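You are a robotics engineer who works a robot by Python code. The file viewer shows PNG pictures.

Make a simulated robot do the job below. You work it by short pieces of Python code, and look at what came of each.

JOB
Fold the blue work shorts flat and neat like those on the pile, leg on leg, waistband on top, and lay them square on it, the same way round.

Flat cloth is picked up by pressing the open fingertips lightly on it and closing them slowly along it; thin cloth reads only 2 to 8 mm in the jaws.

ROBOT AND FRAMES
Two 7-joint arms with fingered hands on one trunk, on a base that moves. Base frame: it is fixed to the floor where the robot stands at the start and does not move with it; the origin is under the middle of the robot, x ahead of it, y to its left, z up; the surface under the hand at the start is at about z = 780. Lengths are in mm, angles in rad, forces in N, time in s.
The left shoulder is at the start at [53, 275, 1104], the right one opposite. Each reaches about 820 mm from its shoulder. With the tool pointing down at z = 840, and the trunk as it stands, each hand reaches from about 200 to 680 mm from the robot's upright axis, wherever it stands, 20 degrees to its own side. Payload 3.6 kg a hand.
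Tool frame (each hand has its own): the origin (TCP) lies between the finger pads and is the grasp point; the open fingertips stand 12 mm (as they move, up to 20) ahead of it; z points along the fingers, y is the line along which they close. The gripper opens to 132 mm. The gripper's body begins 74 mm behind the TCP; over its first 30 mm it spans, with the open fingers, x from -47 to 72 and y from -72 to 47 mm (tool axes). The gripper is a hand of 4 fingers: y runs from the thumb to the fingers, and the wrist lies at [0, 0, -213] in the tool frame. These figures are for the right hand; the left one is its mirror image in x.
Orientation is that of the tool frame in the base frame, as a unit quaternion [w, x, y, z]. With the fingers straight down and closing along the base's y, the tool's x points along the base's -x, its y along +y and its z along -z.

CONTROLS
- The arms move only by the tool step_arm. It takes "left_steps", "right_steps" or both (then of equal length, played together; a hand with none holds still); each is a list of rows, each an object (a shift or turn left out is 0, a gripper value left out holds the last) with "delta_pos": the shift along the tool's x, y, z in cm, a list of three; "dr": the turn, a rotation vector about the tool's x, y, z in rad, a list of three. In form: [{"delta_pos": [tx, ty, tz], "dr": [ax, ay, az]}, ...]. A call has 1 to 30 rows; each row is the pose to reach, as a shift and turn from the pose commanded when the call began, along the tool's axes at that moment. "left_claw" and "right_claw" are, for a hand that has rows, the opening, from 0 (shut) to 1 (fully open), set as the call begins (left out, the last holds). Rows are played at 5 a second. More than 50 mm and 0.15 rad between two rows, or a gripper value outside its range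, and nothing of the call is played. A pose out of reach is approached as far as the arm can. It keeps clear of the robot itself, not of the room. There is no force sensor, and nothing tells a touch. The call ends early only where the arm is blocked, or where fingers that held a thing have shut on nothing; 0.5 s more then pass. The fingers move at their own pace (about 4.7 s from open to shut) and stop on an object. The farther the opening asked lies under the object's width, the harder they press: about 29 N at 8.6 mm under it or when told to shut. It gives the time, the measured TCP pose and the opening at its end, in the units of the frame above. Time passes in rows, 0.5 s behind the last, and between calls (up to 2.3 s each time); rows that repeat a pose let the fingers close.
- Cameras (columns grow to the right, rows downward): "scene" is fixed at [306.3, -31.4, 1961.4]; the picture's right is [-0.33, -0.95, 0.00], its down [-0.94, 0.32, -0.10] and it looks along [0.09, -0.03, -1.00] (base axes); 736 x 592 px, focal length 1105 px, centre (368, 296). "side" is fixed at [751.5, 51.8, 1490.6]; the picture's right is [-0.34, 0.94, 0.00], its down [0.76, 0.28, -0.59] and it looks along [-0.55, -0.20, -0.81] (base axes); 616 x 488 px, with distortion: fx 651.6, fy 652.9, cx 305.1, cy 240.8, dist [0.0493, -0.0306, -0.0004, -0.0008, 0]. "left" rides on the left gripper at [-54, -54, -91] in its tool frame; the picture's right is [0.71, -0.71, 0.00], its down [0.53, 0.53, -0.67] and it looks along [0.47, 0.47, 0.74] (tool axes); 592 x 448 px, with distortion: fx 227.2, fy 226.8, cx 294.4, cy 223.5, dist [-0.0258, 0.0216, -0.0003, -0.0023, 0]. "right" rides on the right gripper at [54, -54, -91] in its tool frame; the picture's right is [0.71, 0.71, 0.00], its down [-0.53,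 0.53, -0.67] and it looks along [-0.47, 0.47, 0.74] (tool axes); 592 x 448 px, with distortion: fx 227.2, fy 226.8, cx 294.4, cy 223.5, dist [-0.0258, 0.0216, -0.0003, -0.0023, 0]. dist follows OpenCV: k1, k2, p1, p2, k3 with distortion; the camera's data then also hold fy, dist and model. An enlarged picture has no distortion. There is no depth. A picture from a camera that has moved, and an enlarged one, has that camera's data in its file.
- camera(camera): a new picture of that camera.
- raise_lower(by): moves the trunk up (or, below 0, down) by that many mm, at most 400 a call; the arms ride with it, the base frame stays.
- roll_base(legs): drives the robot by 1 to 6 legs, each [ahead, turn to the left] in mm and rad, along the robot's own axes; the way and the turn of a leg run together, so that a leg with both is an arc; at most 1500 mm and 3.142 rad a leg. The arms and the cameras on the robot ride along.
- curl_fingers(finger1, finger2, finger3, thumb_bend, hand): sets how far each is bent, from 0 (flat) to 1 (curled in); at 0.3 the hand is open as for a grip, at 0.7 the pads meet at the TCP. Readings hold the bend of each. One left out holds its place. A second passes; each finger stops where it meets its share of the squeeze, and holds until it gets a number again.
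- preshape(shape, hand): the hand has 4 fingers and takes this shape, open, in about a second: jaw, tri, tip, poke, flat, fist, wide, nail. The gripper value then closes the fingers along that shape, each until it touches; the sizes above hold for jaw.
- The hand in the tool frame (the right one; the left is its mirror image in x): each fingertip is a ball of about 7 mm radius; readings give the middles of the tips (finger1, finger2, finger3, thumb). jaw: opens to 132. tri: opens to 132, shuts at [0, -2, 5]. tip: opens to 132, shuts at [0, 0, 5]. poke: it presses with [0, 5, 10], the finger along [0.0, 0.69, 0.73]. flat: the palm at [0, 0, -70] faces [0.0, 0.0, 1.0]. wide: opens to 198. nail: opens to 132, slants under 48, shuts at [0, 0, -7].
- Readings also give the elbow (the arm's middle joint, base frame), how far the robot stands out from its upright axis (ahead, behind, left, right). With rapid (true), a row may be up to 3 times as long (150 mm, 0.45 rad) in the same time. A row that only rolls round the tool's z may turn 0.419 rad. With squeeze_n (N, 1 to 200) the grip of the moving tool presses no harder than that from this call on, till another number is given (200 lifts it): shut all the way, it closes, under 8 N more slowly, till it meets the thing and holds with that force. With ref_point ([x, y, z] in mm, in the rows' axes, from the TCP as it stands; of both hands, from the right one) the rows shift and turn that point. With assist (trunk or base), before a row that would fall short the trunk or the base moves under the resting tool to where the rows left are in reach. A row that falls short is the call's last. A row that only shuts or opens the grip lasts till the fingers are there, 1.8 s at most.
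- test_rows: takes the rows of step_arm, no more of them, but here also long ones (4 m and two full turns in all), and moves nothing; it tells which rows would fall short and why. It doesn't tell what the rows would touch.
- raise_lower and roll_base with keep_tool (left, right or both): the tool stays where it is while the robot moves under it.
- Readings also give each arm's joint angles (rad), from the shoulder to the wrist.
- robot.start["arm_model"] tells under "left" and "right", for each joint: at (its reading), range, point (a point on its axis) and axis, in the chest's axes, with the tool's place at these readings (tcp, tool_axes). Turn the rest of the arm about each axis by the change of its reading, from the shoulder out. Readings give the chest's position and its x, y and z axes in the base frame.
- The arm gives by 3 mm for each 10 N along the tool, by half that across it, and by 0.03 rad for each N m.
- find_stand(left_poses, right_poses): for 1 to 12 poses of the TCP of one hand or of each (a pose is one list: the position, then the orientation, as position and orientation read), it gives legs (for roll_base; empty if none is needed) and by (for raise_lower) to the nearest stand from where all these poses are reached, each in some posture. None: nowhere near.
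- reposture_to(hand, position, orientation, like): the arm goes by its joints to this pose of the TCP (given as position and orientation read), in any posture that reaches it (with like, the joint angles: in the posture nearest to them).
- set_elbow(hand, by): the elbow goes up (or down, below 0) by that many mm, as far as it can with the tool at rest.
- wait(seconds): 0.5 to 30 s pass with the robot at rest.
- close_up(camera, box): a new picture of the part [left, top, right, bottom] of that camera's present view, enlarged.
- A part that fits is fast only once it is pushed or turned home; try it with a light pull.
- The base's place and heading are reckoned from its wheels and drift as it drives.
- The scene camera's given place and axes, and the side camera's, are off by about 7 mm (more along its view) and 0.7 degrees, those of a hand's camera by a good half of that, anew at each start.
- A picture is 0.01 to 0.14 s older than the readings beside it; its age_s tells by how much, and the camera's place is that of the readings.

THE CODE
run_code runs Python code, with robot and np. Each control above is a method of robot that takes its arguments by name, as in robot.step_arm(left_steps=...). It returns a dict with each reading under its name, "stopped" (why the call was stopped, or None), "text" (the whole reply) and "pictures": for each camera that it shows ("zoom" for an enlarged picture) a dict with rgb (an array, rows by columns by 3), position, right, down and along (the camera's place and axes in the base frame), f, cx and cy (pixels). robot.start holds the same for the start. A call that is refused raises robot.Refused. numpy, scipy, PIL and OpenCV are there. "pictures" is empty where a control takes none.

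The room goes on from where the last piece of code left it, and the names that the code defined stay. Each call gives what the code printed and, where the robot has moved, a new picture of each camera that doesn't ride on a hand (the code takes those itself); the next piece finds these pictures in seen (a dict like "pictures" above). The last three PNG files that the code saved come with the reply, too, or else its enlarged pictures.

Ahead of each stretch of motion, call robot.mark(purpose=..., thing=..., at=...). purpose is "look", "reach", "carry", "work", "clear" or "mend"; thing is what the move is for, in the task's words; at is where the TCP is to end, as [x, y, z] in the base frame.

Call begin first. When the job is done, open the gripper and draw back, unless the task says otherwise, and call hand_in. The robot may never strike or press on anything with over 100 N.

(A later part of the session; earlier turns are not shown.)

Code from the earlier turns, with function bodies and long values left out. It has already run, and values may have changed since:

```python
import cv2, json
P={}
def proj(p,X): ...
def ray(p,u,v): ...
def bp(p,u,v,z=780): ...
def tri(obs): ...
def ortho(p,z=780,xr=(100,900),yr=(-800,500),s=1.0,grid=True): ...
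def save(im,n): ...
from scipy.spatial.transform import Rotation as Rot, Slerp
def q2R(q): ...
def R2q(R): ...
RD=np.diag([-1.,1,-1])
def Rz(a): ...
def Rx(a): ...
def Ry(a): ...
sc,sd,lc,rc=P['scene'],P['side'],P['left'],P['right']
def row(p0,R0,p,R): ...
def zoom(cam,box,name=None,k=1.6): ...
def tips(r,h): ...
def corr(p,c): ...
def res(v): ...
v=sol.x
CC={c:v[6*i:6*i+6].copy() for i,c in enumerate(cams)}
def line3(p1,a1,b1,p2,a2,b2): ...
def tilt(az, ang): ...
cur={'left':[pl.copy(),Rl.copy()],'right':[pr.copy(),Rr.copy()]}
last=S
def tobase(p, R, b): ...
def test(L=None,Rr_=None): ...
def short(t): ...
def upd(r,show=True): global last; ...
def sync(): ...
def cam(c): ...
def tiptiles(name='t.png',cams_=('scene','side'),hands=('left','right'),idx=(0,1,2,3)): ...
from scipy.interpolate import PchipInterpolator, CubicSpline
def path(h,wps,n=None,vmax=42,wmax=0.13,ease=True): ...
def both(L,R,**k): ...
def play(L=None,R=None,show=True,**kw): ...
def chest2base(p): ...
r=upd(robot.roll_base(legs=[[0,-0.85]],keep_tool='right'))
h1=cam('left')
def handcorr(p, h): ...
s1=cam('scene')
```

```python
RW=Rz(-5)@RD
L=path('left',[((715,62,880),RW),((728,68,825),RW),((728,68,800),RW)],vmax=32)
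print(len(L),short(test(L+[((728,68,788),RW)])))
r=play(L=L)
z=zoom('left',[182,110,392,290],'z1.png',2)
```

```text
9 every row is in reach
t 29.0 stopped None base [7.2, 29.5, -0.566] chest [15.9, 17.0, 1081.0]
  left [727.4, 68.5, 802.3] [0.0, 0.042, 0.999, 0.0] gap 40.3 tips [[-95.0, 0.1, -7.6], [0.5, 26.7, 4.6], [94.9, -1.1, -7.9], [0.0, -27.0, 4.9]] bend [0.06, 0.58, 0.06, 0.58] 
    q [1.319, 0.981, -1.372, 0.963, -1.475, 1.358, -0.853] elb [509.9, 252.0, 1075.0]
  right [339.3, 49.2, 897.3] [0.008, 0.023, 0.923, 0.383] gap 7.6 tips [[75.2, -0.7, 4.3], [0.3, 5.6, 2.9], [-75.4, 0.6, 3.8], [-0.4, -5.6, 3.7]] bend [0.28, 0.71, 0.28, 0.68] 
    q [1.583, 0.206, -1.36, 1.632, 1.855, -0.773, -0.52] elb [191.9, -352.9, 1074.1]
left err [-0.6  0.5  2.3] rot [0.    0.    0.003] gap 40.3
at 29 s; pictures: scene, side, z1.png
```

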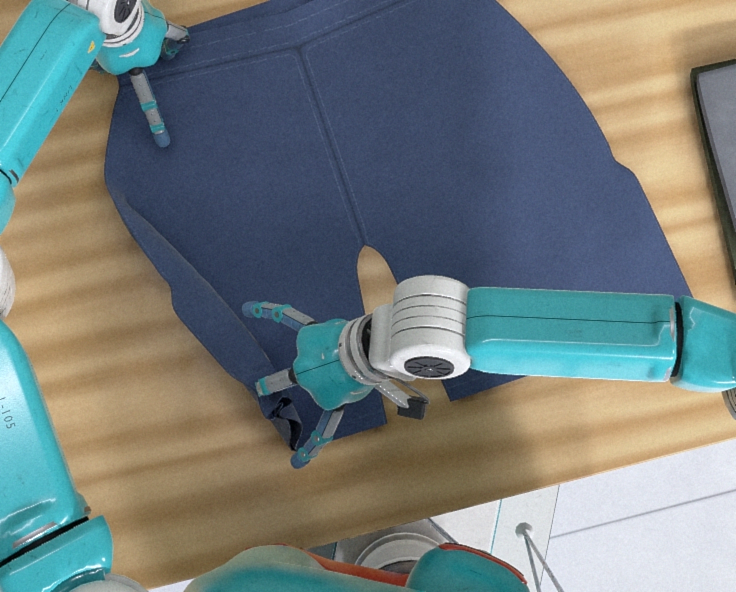

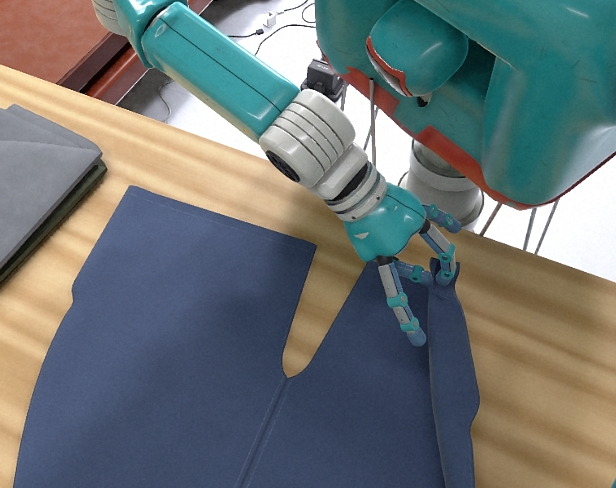

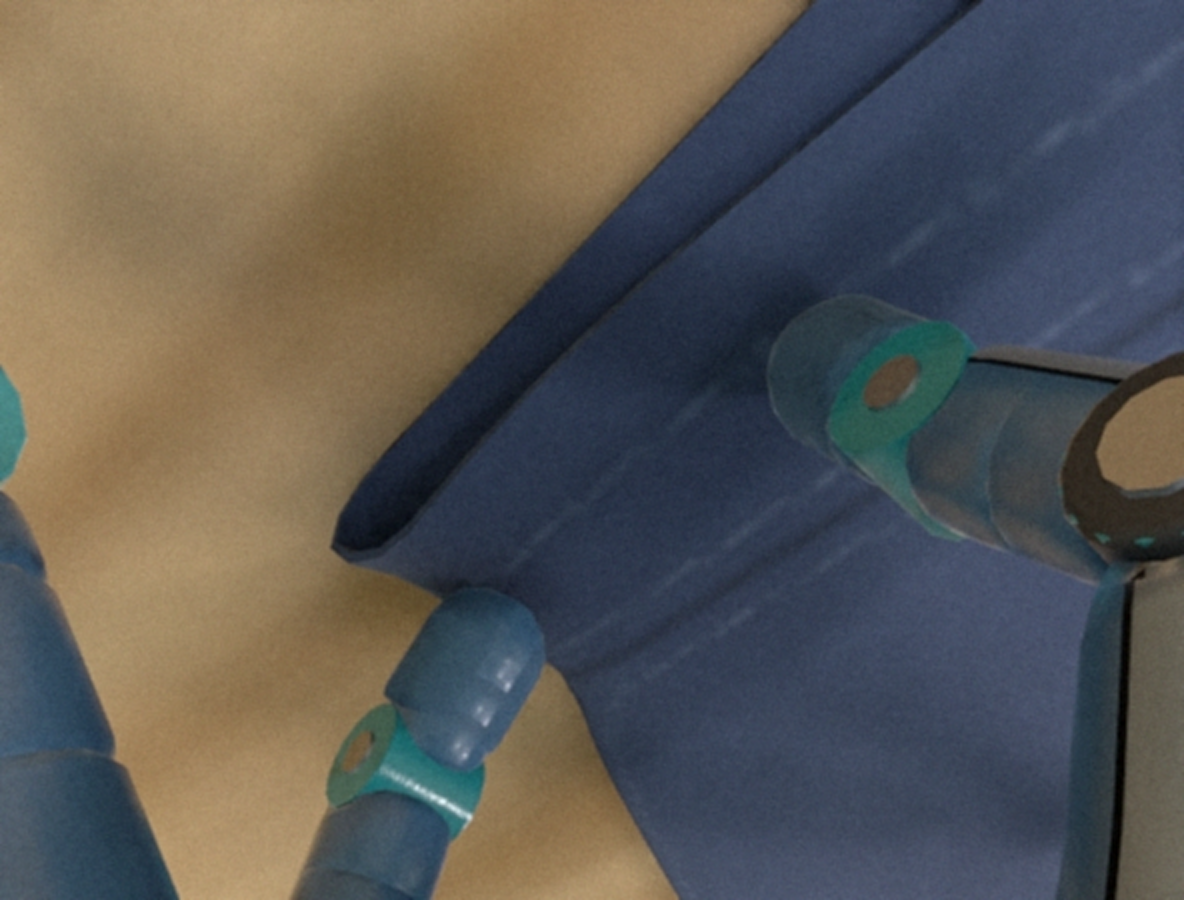

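```python
for zz in (793,790,787.5):
    r=play(L=path('left',[((728,68,zz),RW)],n=2 if zz==793 else 1),show=False)
    if r['left_position'][2]-zz>3.6: break
z=zoom('left',[182,110,392,290],'z1.png',2)
```

```text
left err [-0.7 -0.1  4.3] rot [-0.002 -0.002  0.003] gap 40.3
at 30 s; pictures: scene, side, z1.png
```

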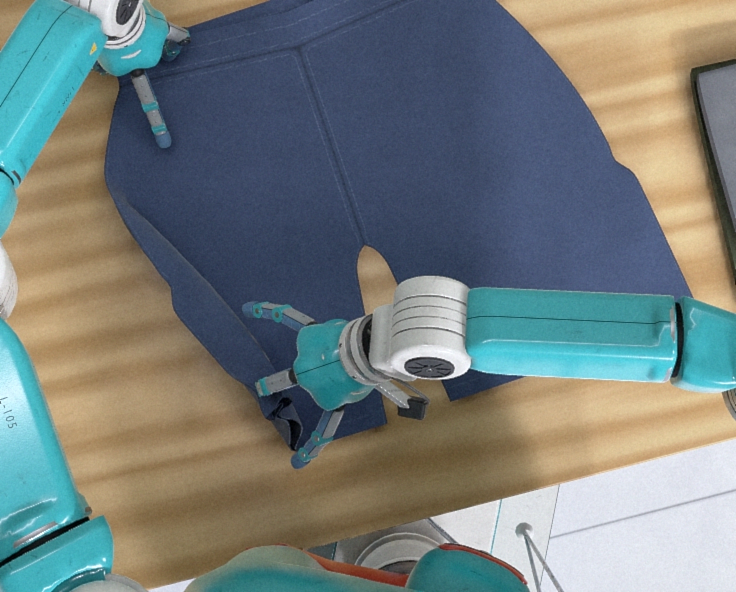

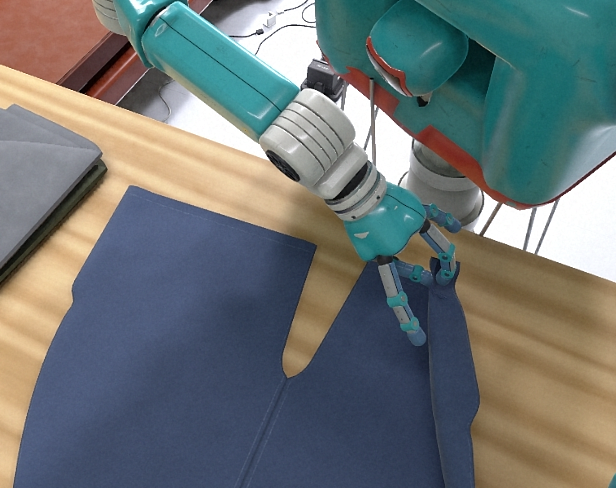

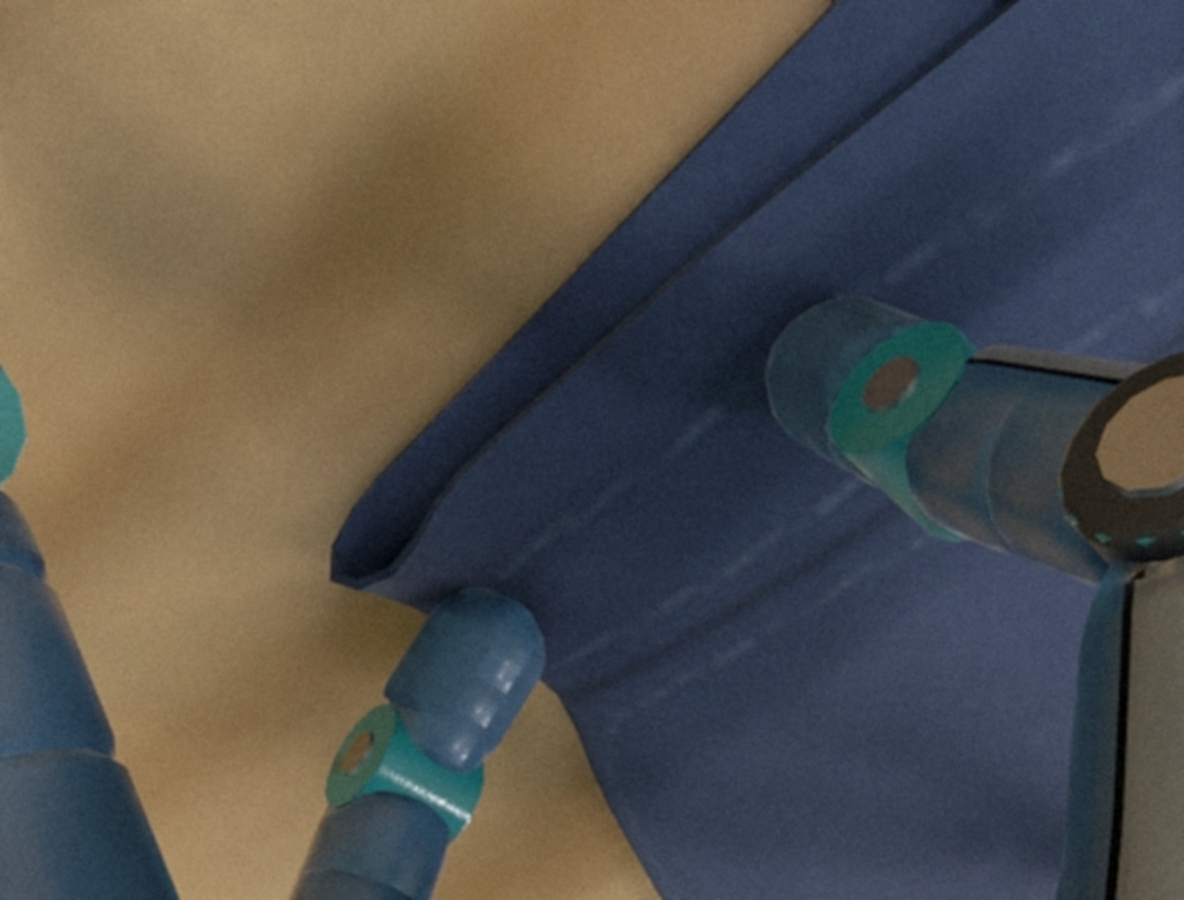

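```python
robot.mark(purpose='work',thing='pinch the left waistband corner of the blue work shorts',at=[727,52,795])
d=Rz(-5)@np.array([0,-1.,0])
L=[(np.array([728,68,791.5])+d*15*min(1,(i+0.5)/6.5),RW) for i in range(9)]
r=play(L=L,left_claw=0)
z=zoom('left',[182,110,392,290],'z1.png',2)
```

```text
t 32.0 stopped None base [7.2, 29.5, -0.566] chest [15.2, 17.0, 1081.1]
  left [726.2, 51.5, 797.6] [0.001, 0.042, 0.999, -0.001] gap 4.2 tips [[-89.3, 0.3, -3.5], [0.3, 9.2, 4.9], [89.2, 0.0, -2.8], [0.2, -5.7, 3.6]] bend [0.13, 0.69, 0.13, 0.69] 
    q [1.325, 0.934, -1.374, 0.923, -1.482, 1.354, -0.845] elb [509.9, 236.9, 1070.0]
  right [338.8, 49.1, 897.7] [0.008, 0.022, 0.923, 0.383] gap 7.6 tips [[75.2, -0.7, 4.3], [0.3, 5.6, 2.9], [-75.4, 0.6, 3.8], [-0.4, -5.6, 3.7]] bend [0.28, 0.71, 0.28, 0.68] 
    q [1.583, 0.206, -1.36, 1.632, 1.855, -0.773, -0.522] elb [191.9, -352.9, 1074.1]
left err [-0.5 -1.6  6.1] rot [-0.002 -0.002  0.003] gap 4.2
at 32 s; pictures: scene, side, z1.png
```

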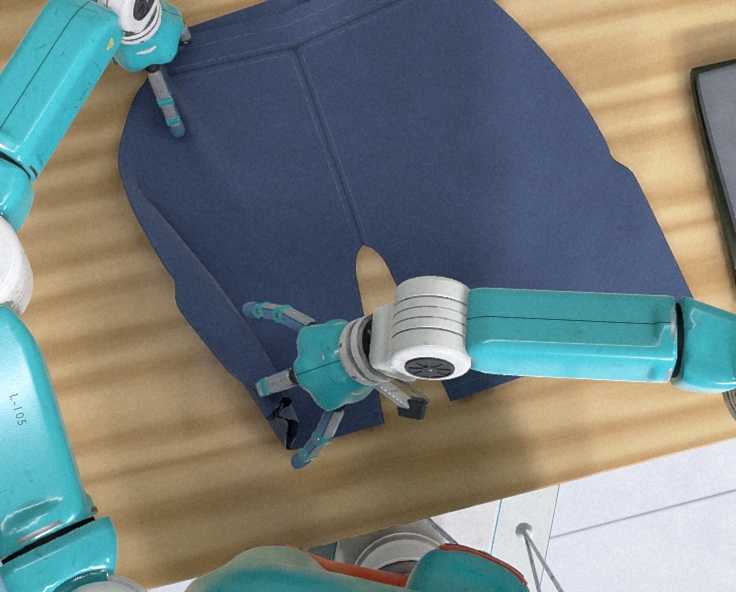

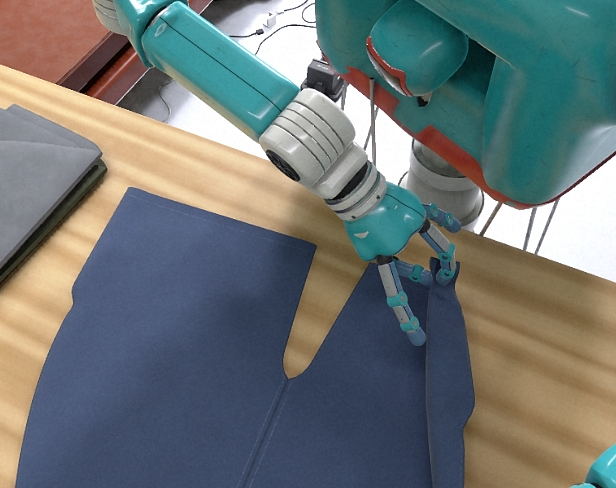

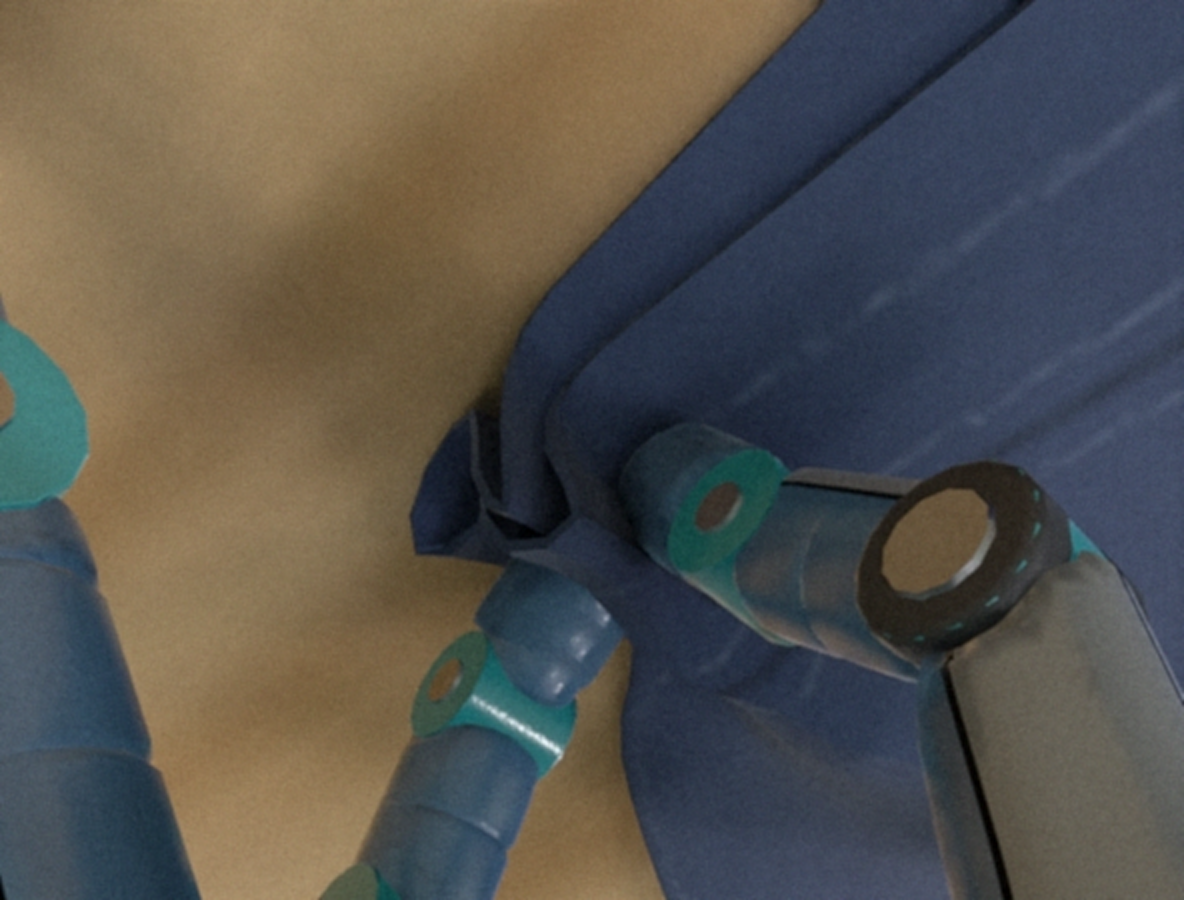

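```python
def arc(x,yc,r,th,zc=790): return np.array([x,yc+r*np.cos(np.radians(th)),zc+r*np.sin(np.radians(th))])
Lw=[(arc(725,-91,136,20),RW),(arc(724,-91,130,55),RW),(arc(724,-91,127,90),tilt(-30,8)@Rz(-3)@RD),(arc(723,-91,130,125),tilt(-38,20)@RD),(arc(723,-91,136,150),tilt(-40,28)@RD),(np.array([723,-222,826]),tilt(-41,31)@RD)]
Rw=[(arc(332,-78,190,50),tilt(90,45)@RD),(arc(315,-78,215,70),tilt(90,42)@RD),(arc(300,-78,228,95),tilt(90,38)@RD),(arc(290,-78,236,125),tilt(90,34)@RD),(arc(284,-78,246,152),tilt(90,30)@RD),(np.array([282,-332,830]),tilt(90,30)@RD)]
def synced(h,wps,n,knots=None):
    ps=np.array([cur[h][0]]+[np.array(p,float) for p,R in wps]); rot=Rot.from_matrix(np.array([cur[h][1]]+[R for p,R in wps]))
    s=np.array(knots,float) if knots is not None else np.arange(len(ps),dtype=float)
    u=np.arange(1,n+1)/n; u=0.55*u+0.45*(3*u*u-2*u**3); t=np.clip(u*s[-1],0,s[-1])
    return list(zip(PchipInterpolator(s,ps)(t),Slerp(s,rot)(t).as_matrix()))
kn=[0,0.7,1.6,2.6,3.7,4.7,5.5]
L=synced('left',Lw,26,kn);R=synced('right',Rw,26,kn)
print([round(float(np.linalg.norm(a[0]-b[0]))) for a,b in zip(L,R)])
print(max(np.linalg.norm(R[i+1][0]-R[i][0]) for i in range(25)))
print(test(L,R))
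```

```text
[401, 402, 403, 405, 407, 410, 414, 418, 422, 427, 431, 434, 437, 439, 441, 443, 445, 446, 448, 449, 450, 451, 452, 453, 454, 455]
29.63513736397276
every row is in reach
left fingertips at the last pose, as now bent (base frame): [[800.0, -215.0, 862.0], [725.0, -215.0, 821.0], [644.0, -227.0, 796.0], [723.0, -229.0, 826.0]]
right fingertips at the last pose, as now bent (base frame): [[207.0, -330.0, 826.0], [282.0, -325.0, 830.0], [357.0, -330.0, 826.0], [282.0, -336.0, 824.0]]
at 32 s; pictures: scene, side
```

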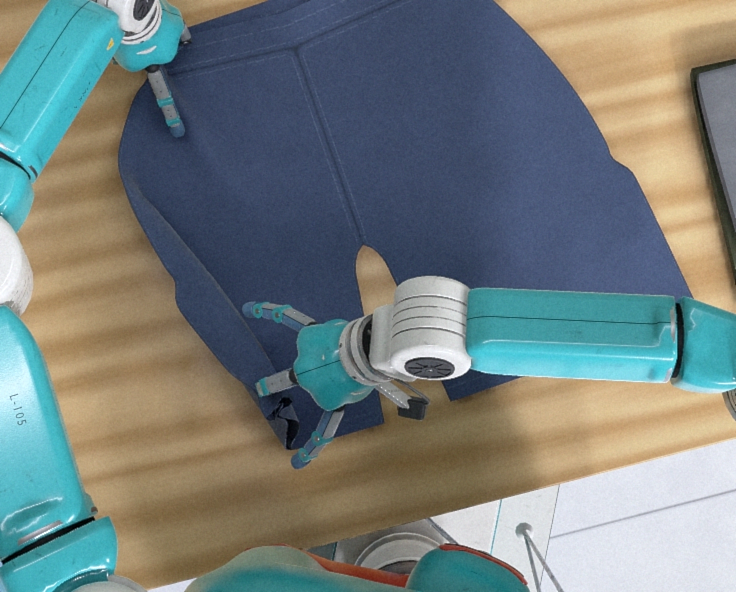

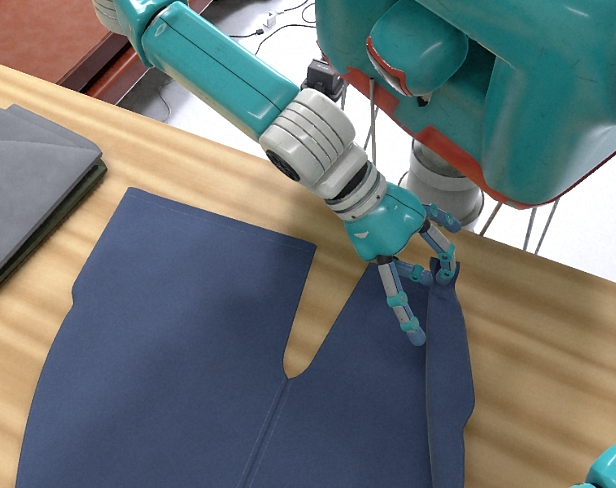

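```python
Lw=[(arc(725,-91,136,20),RW),(arc(723,-91,130,55),RW),(arc(722,-91,127,90),tilt(-30,8)@Rz(-3)@RD),(arc(720,-91,130,125),tilt(-38,20)@RD),(np.array([719,-212,848]),tilt(-40,28)@RD)]
Rw=[(arc(332,-78,190,50),tilt(90,45)@RD),(arc(315,-78,215,70),tilt(90,42)@RD),(arc(300,-78,228,95),tilt(90,38)@RD),(arc(290,-78,236,125),tilt(90,34)@RD),(np.array([284,-312,872]),tilt(90,30)@RD)]
kn=[0,0.7,1.6,2.6,3.7,4.9]
L=synced('left',Lw,25,kn);R=synced('right',Rw,25,kn)
robot.mark(purpose='work',thing='fold the left leg of the blue work shorts onto the right leg',at=[282,-338,810])
r=play(L,R)
def hv(h,name,k=2):
    p=cam(h); save(cv2.resize(p['rgb'],None,fx=k,fy=k,interpolation=cv2.INTER_CUBIC),name); return p
hl=hv('left','l.png');hr=hv('right','r.png')
```

```text
t 37.8 stopped None base [7.2, 29.5, -0.566] chest [15.8, 16.9, 1080.9]
  left [716.1, -214.0, 850.6] [0.184, -0.003, 0.971, -0.155] gap 4.2 tips [[-75.9, -0.5, 4.0], [-0.3, 8.8, 4.3], [76.9, -0.2, 3.5], [-0.8, -5.7, 4.4]] bend [0.27, 0.69, 0.26, 0.69] 
    q [1.517, 0.475, -1.395, 0.688, -1.703, 0.991, -0.424] elb [476.1, 86.9, 1077.1]
  right [284.3, -312.4, 872.1] [0.001, 0.0, 0.966, 0.26] gap 7.6 tips [[75.2, -0.7, 4.3], [-0.7, 6.0, 1.9], [-75.4, 0.6, 3.8], [-0.2, -7.0, 2.7]] bend [0.28, 0.71, 0.28, 0.68] 
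    q [1.304, 0.976, -1.197, 1.773, 1.981, -1.283, -1.161] elb [15.9, -528.8, 1075.0]
left err [-2.9 -2.   2.6] rot [0.    0.004 0.006] gap 4.2
right err [ 0.3 -0.4  0.1] rot [ 0.002 -0.002 -0.001] gap 7.6
at 38 s; pictures: scene, side, l.png, r.png
```

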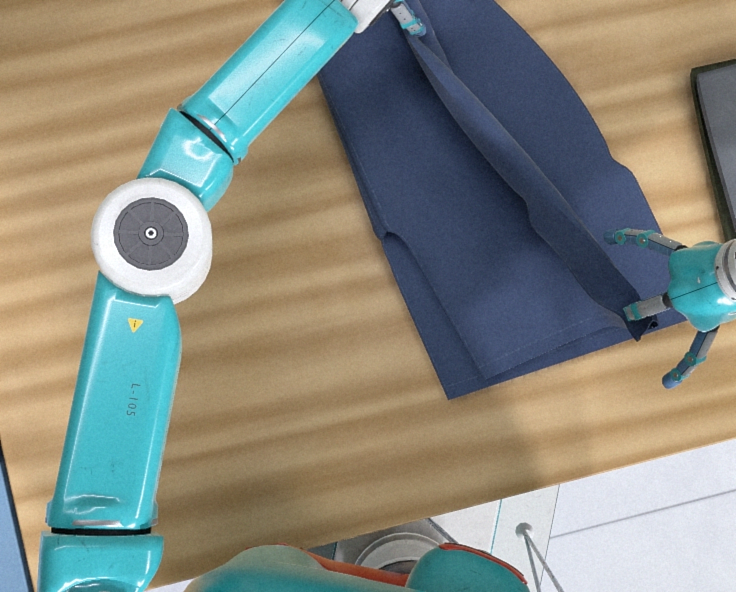

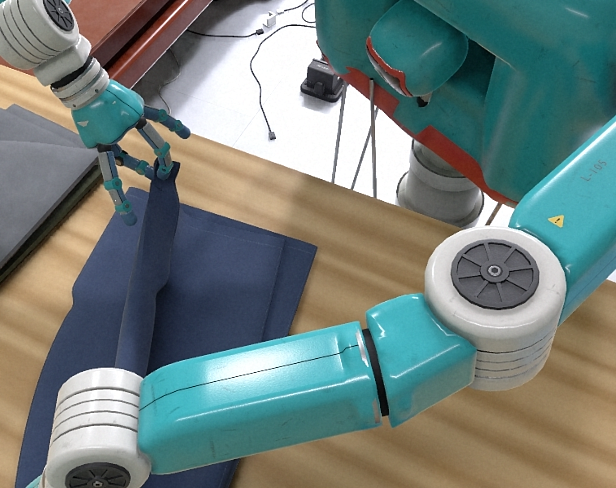

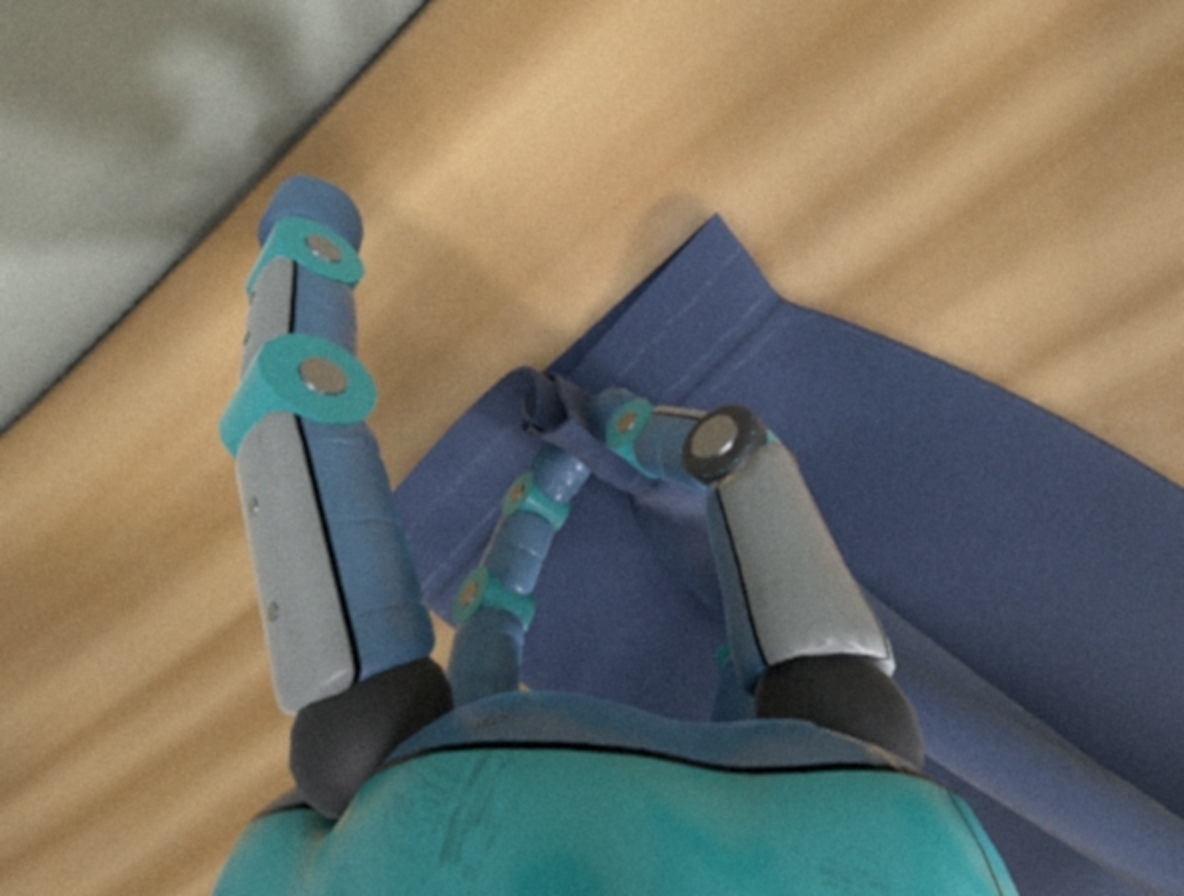

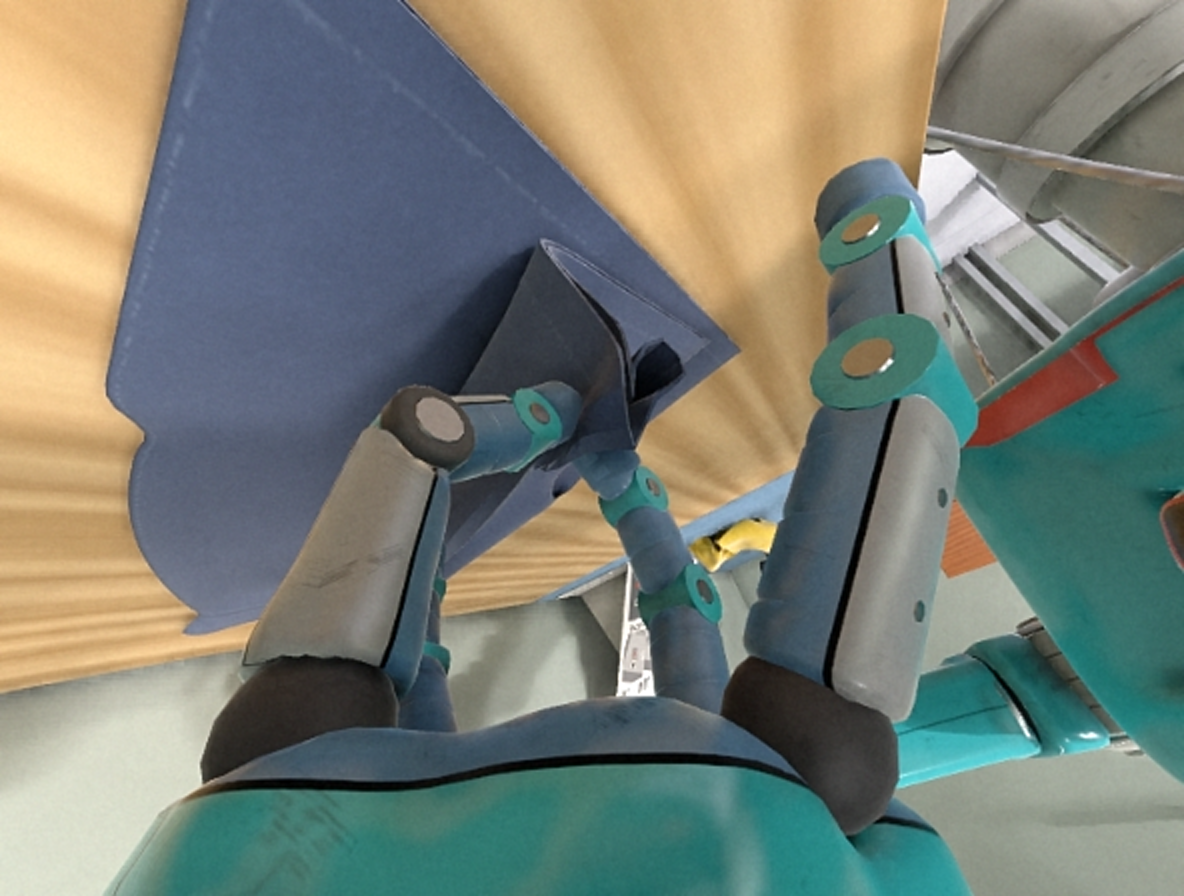

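```python
s2=cam('scene');d2=cam('side')
save(ortho(s2,z=785,xr=(200,800),yr=(-450,0),s=2),'o1.png')
z=zoom('scene',[340,180,700,420],'z1.png',1.7)
z=zoom('left',[180,80,420,300],'z2.png',2)
H=handcorr(hl,'left')
for n,uv in [('wR',(717,213)),('seamR',(781,298))]: print(n,bp(hl,uv[0]/2,uv[1]/2,783).round(1),bp(H,uv[0]/2,uv[1]/2,783).round(1))
H=handcorr(hr,'right')
for n,uv in [('ihR',(741,349)),('ih top',(709,343)),('side',(188,2)),('hem',(408,2)),('notch',(146,432)),('wR',(183,633))]: print(n,bp(hr,uv[0]/2,uv[1]/2,781).round(1),bp(H,uv[0]/2,uv[1]/2,781).round(1))
```

```text
wR [ 733.1 -293.4  783. ] [ 735.9 -294.4  783. ]
seamR [ 693.6 -291.5  783. ] [ 696.2 -292.6  783. ]
ihR [ 266.6 -114.8  781. ] [ 264.8 -111.4  781. ]
ih top [ 276.3 -148.1  781. ] [ 274.8 -144.8  781. ]
side [ 285.1 -391.7  781. ] [ 284.8 -390.   781. ]
hem [ 255.6 -361.1  781. ] [ 255.  -359.3  781. ]
notch [ 439.8 -371.   781. ] [ 440.5 -368.4  781. ]
wR [ 728.3 -295.9  781. ] [ 729.9 -291.4  781. ]
at 38 s; pictures: o1.png, z1.png, z2.png
```

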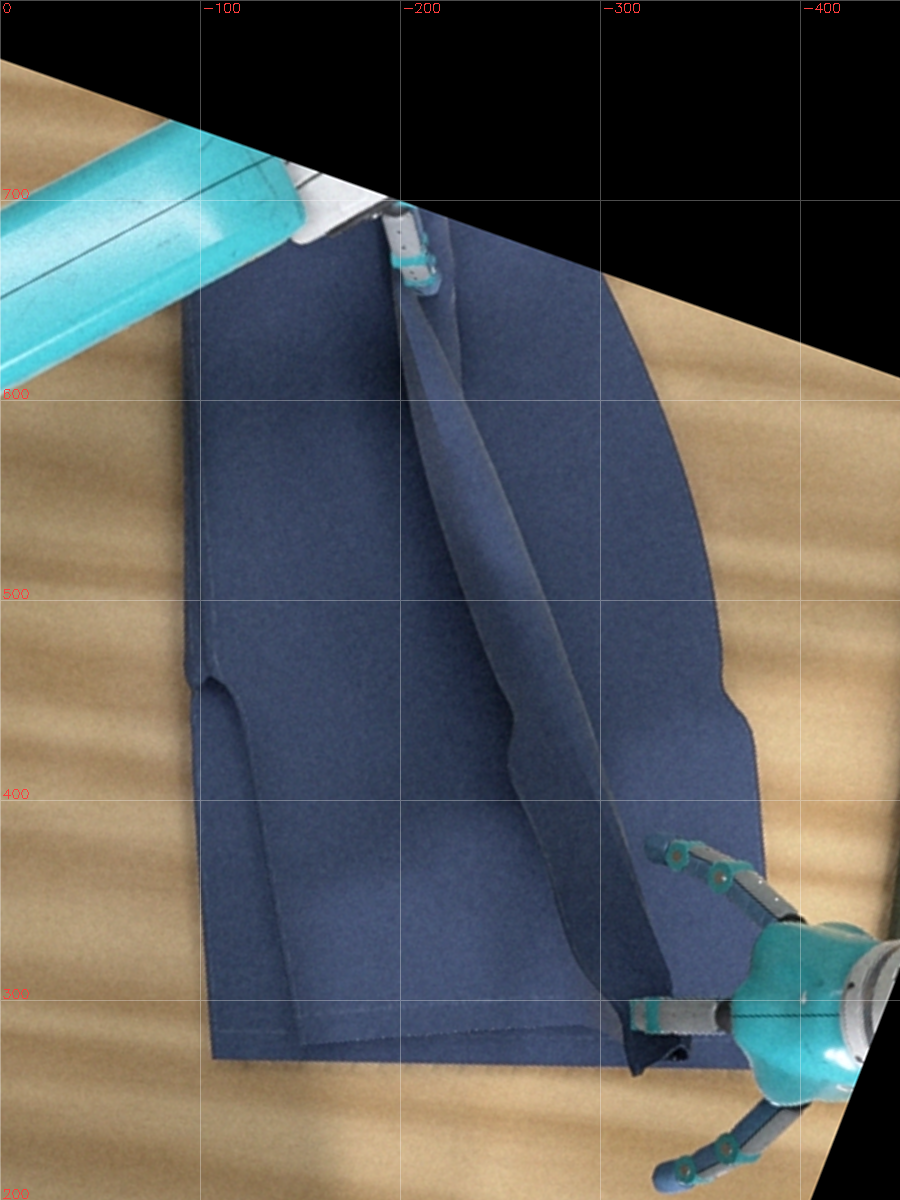

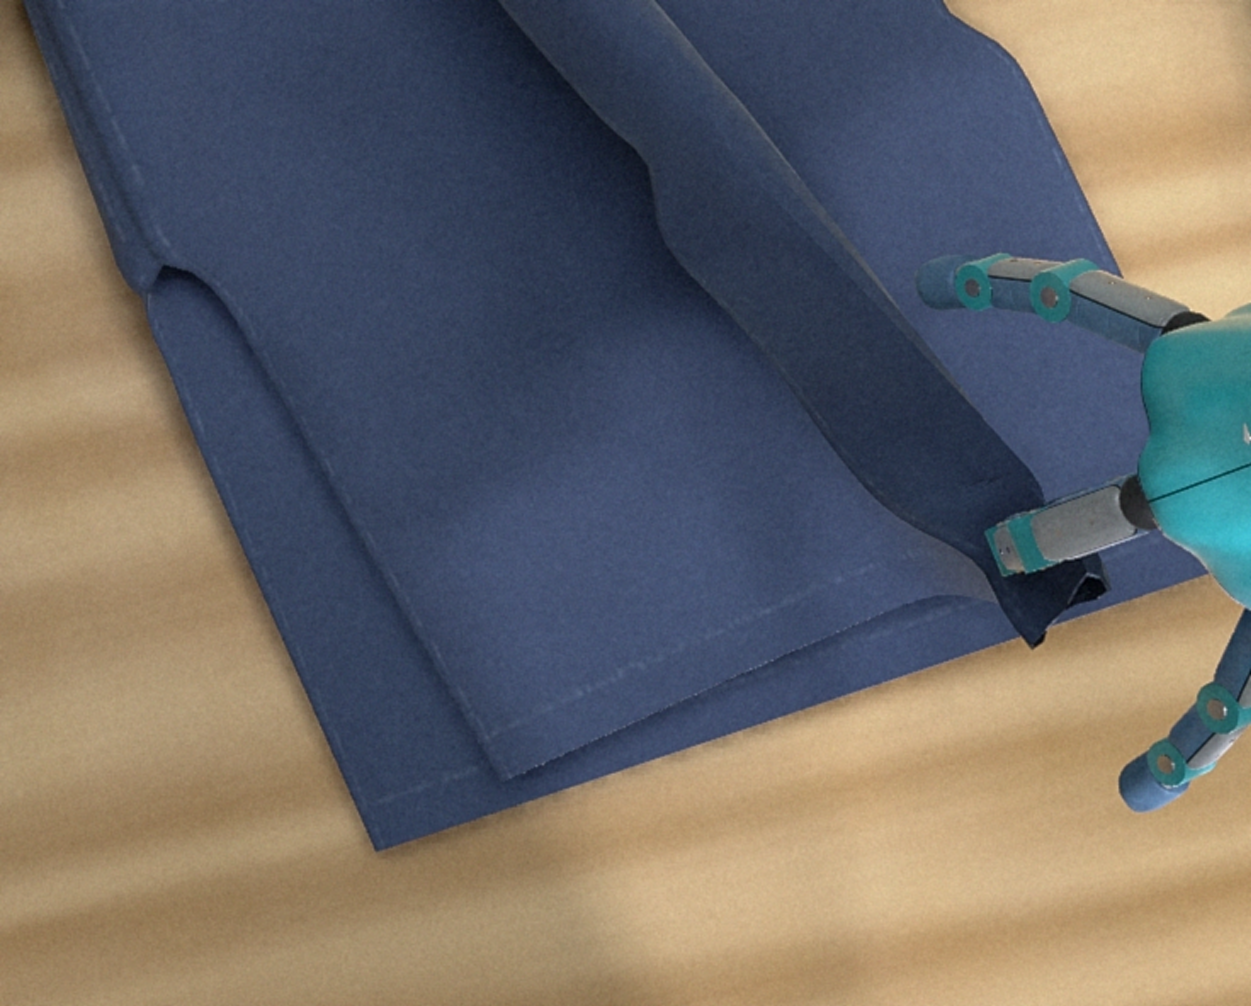

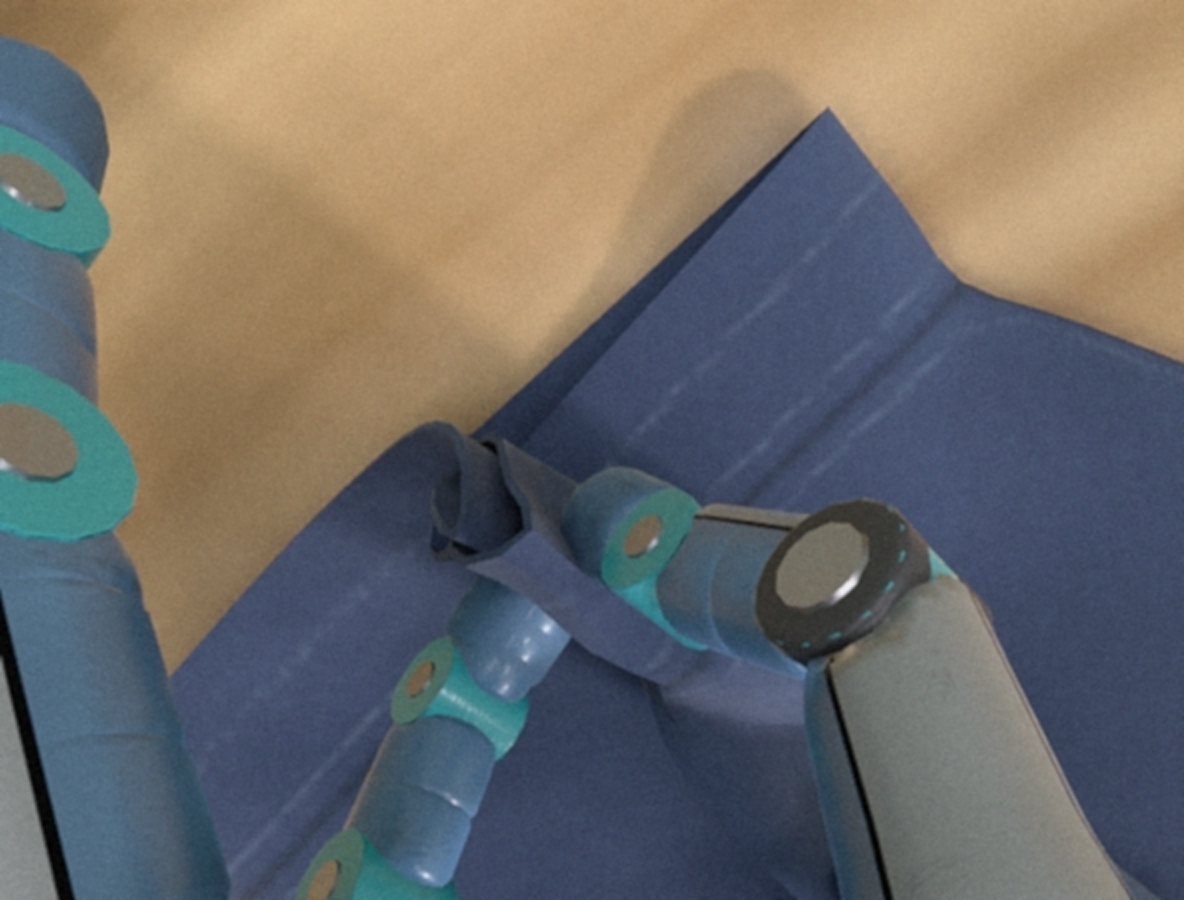

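```python
Lw=[((719,-150,890),tilt(-35,17)@RD),((720,-88,930),tilt(-30,8)@Rz(-2)@RD)]
Rw=[((284,-200,950),tilt(90,48)@RD),((286,-80,1038),tilt(90,68)@RD)]
L=synced('left',Lw,14);R=synced('right',Rw,14)
t=short(test(L,R));print(t)
if t.startswith('every'):
    robot.mark(purpose='mend',thing='upper leg of the blue work shorts, lift it to lay it anew',at=[286,-80,1038])
    r=play(L,R)
    hl=hv('left','l.png');hr=hv('right','r.png')
```

```text
every row is in reach
t 41.1 stopped None base [7.2, 29.5, -0.566] chest [15.7, 16.9, 1080.4]
  left [718.6, -87.9, 933.1] [0.06, 0.018, 0.997, -0.035] gap 4.2 tips [[-75.9, -0.5, 4.0], [0.5, 9.2, 4.8], [76.9, -0.2, 3.5], [-0.3, -6.0, 4.7]] bend [0.27, 0.69, 0.27, 0.69] 
    q [1.623, 0.7, -1.351, 0.73, -1.504, 1.482, -0.681] elb [496.0, 140.1, 1131.0]
  right [286.4, -79.7, 1038.2] [0.0, 0.002, 0.831, 0.557] gap 7.6 tips [[75.2, -0.7, 4.3], [0.0, 5.9, 3.4], [-75.4, 0.6, 3.8], [0.9, -5.9, 3.7]] bend [0.28, 0.71, 0.28, 0.68] 
    q [1.346, 0.677, -0.986, 1.943, 2.304, -0.887, -0.848] elb [93.1, -483.0, 1056.0]
left err [-1.4  0.1  3.1] rot [-0.002  0.002 -0.001] gap 4.2
right err [0.4 0.3 0.2] rot [-0.006  0.002 -0.003] gap 7.6
at 42 s; pictures: scene, side, l.png, r.png
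```

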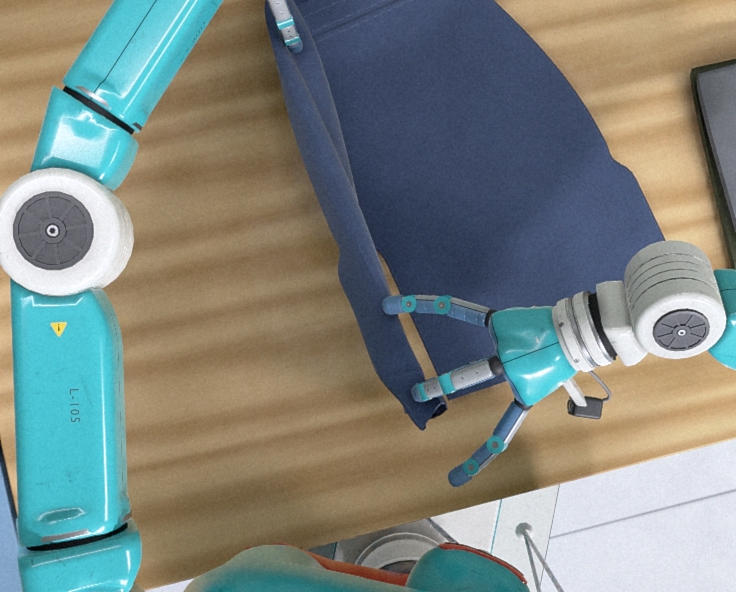

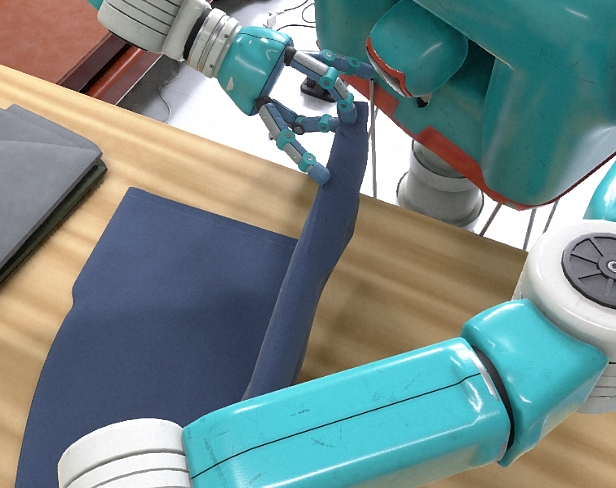

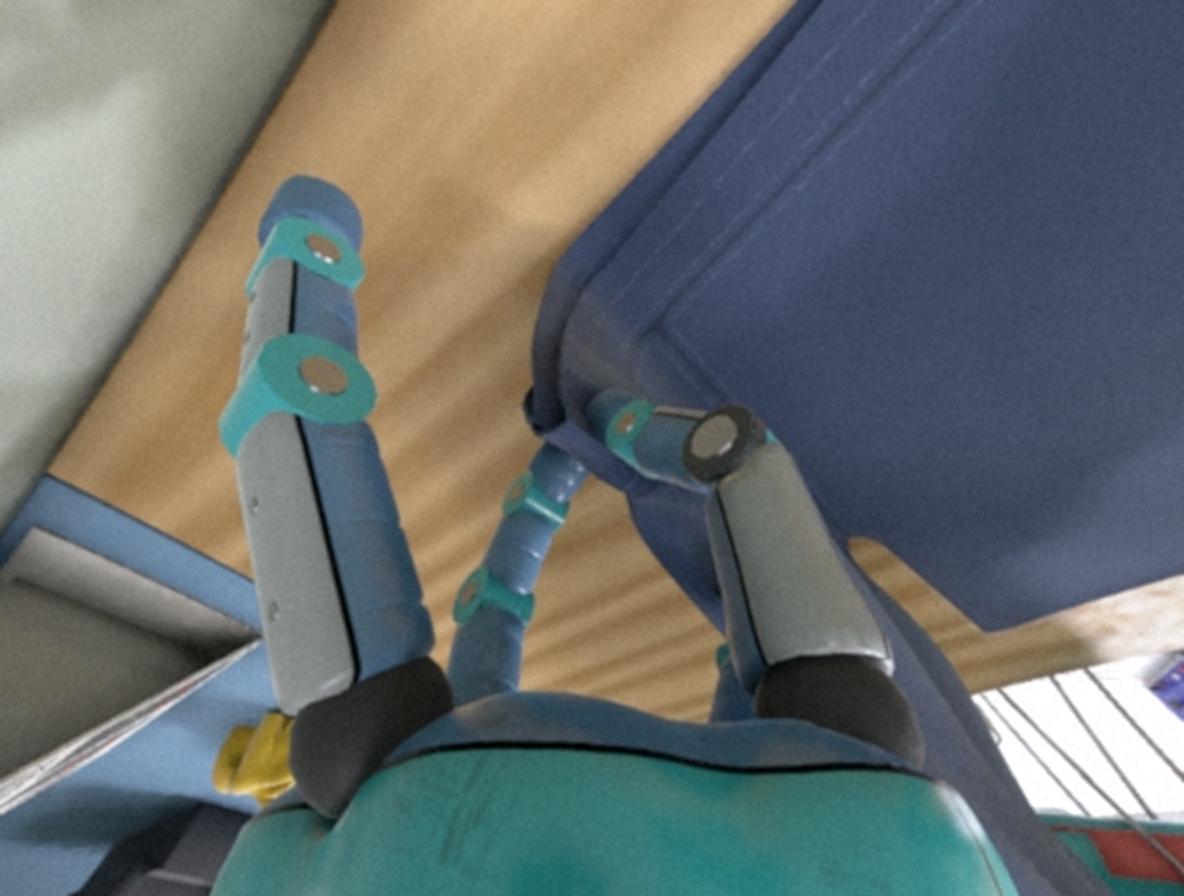

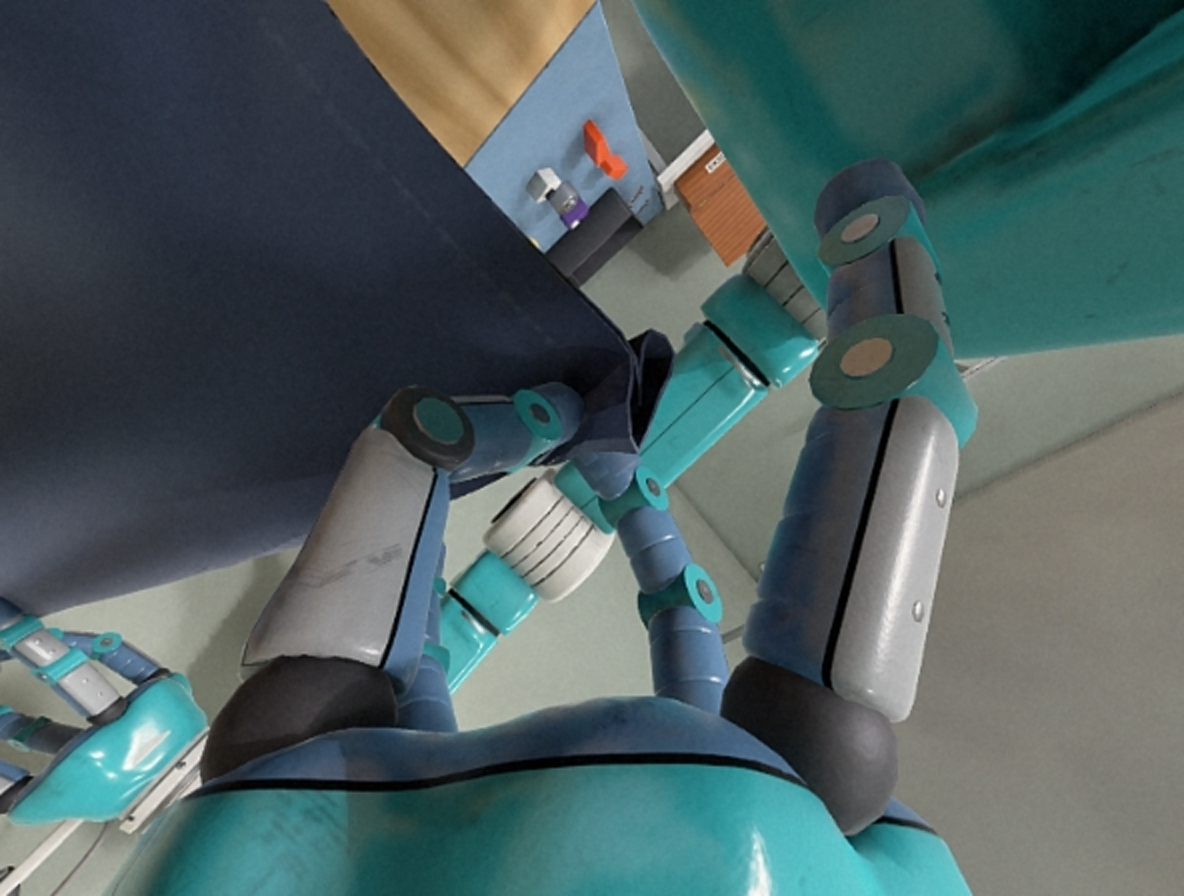

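```python
Lw=[((719,-122,905),tilt(-35,13)@Rz(-1)@RD),((718,-168,868),tilt(-38,21)@RD),((717,-214,829),tilt(-41,30)@RD)]
Rw=[((285,-150,978),tilt(90,60)@RD),((282,-243,897),tilt(90,48)@RD),((279,-330,816),tilt(90,34)@RD)]
L=synced('left',Lw,22);R=synced('right',Rw,22)
t=test(L,R);print(t)
if t.startswith('every'):
    robot.mark(purpose='work',thing='lay the left leg of the blue work shorts on the right leg',at=[279,-330,816])
    r=play(L,R)
    s2=cam('scene');save(ortho(s2,z=785,xr=(200,800),yr=(-450,0),s=2),'o1.png')
    hl=hv('left','l.png');hr=hv('right','r.png')
```

```text
every row is in reach
left fingertips at the last pose, as now bent (base frame): [[788.0, -210.0, 856.0], [719.0, -207.0, 824.0], [648.0, -220.0, 799.0], [717.0, -221.0, 829.0]]
right fingertips at the last pose, as now bent (base frame): [[204.0, -328.0, 813.0], [279.0, -323.0, 817.0], [354.0, -328.0, 813.0], [279.0, -333.0, 810.0]]
t 47.4 stopped None base [7.2, 29.5, -0.566] chest [15.5, 16.9, 1080.8]
  left [713.2, -216.2, 831.5] [0.192, -0.003, 0.966, -0.173] gap 4.2 tips [[-75.9, -0.5, 4.0], [0.4, 9.1, 4.9], [76.5, 0.0, 4.1], [-0.3, -5.7, 5.0]] bend [0.27, 0.69, 0.26, 0.69] 
    q [1.478, 0.492, -1.405, 0.749, -1.745, 0.92, -0.365] elb [478.9, 96.0, 1065.9]
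  right [280.1, -330.1, 816.2] [0.002, -0.002, 0.957, 0.292] gap 7.6 tips [[75.2, -0.7, 4.3], [0.0, 5.9, 3.4], [-75.4, 0.6, 3.8], [0.9, -5.9, 3.7]] bend [0.28, 0.71, 0.28, 0.68] 
    q [1.168, 0.956, -1.199, 1.681, 1.969, -1.243, -1.321] elb [4.0, -529.0, 1038.1]
left err [-3.8 -2.2  2.5] rot [-0.007  0.007  0.003] gap 4.2
right err [ 1.1 -0.1  0.2] rot [-0.001 -0.005  0.003] gap 7.6
at 47 s; pictures: scene, side, o1.png, l.png, r.png
```

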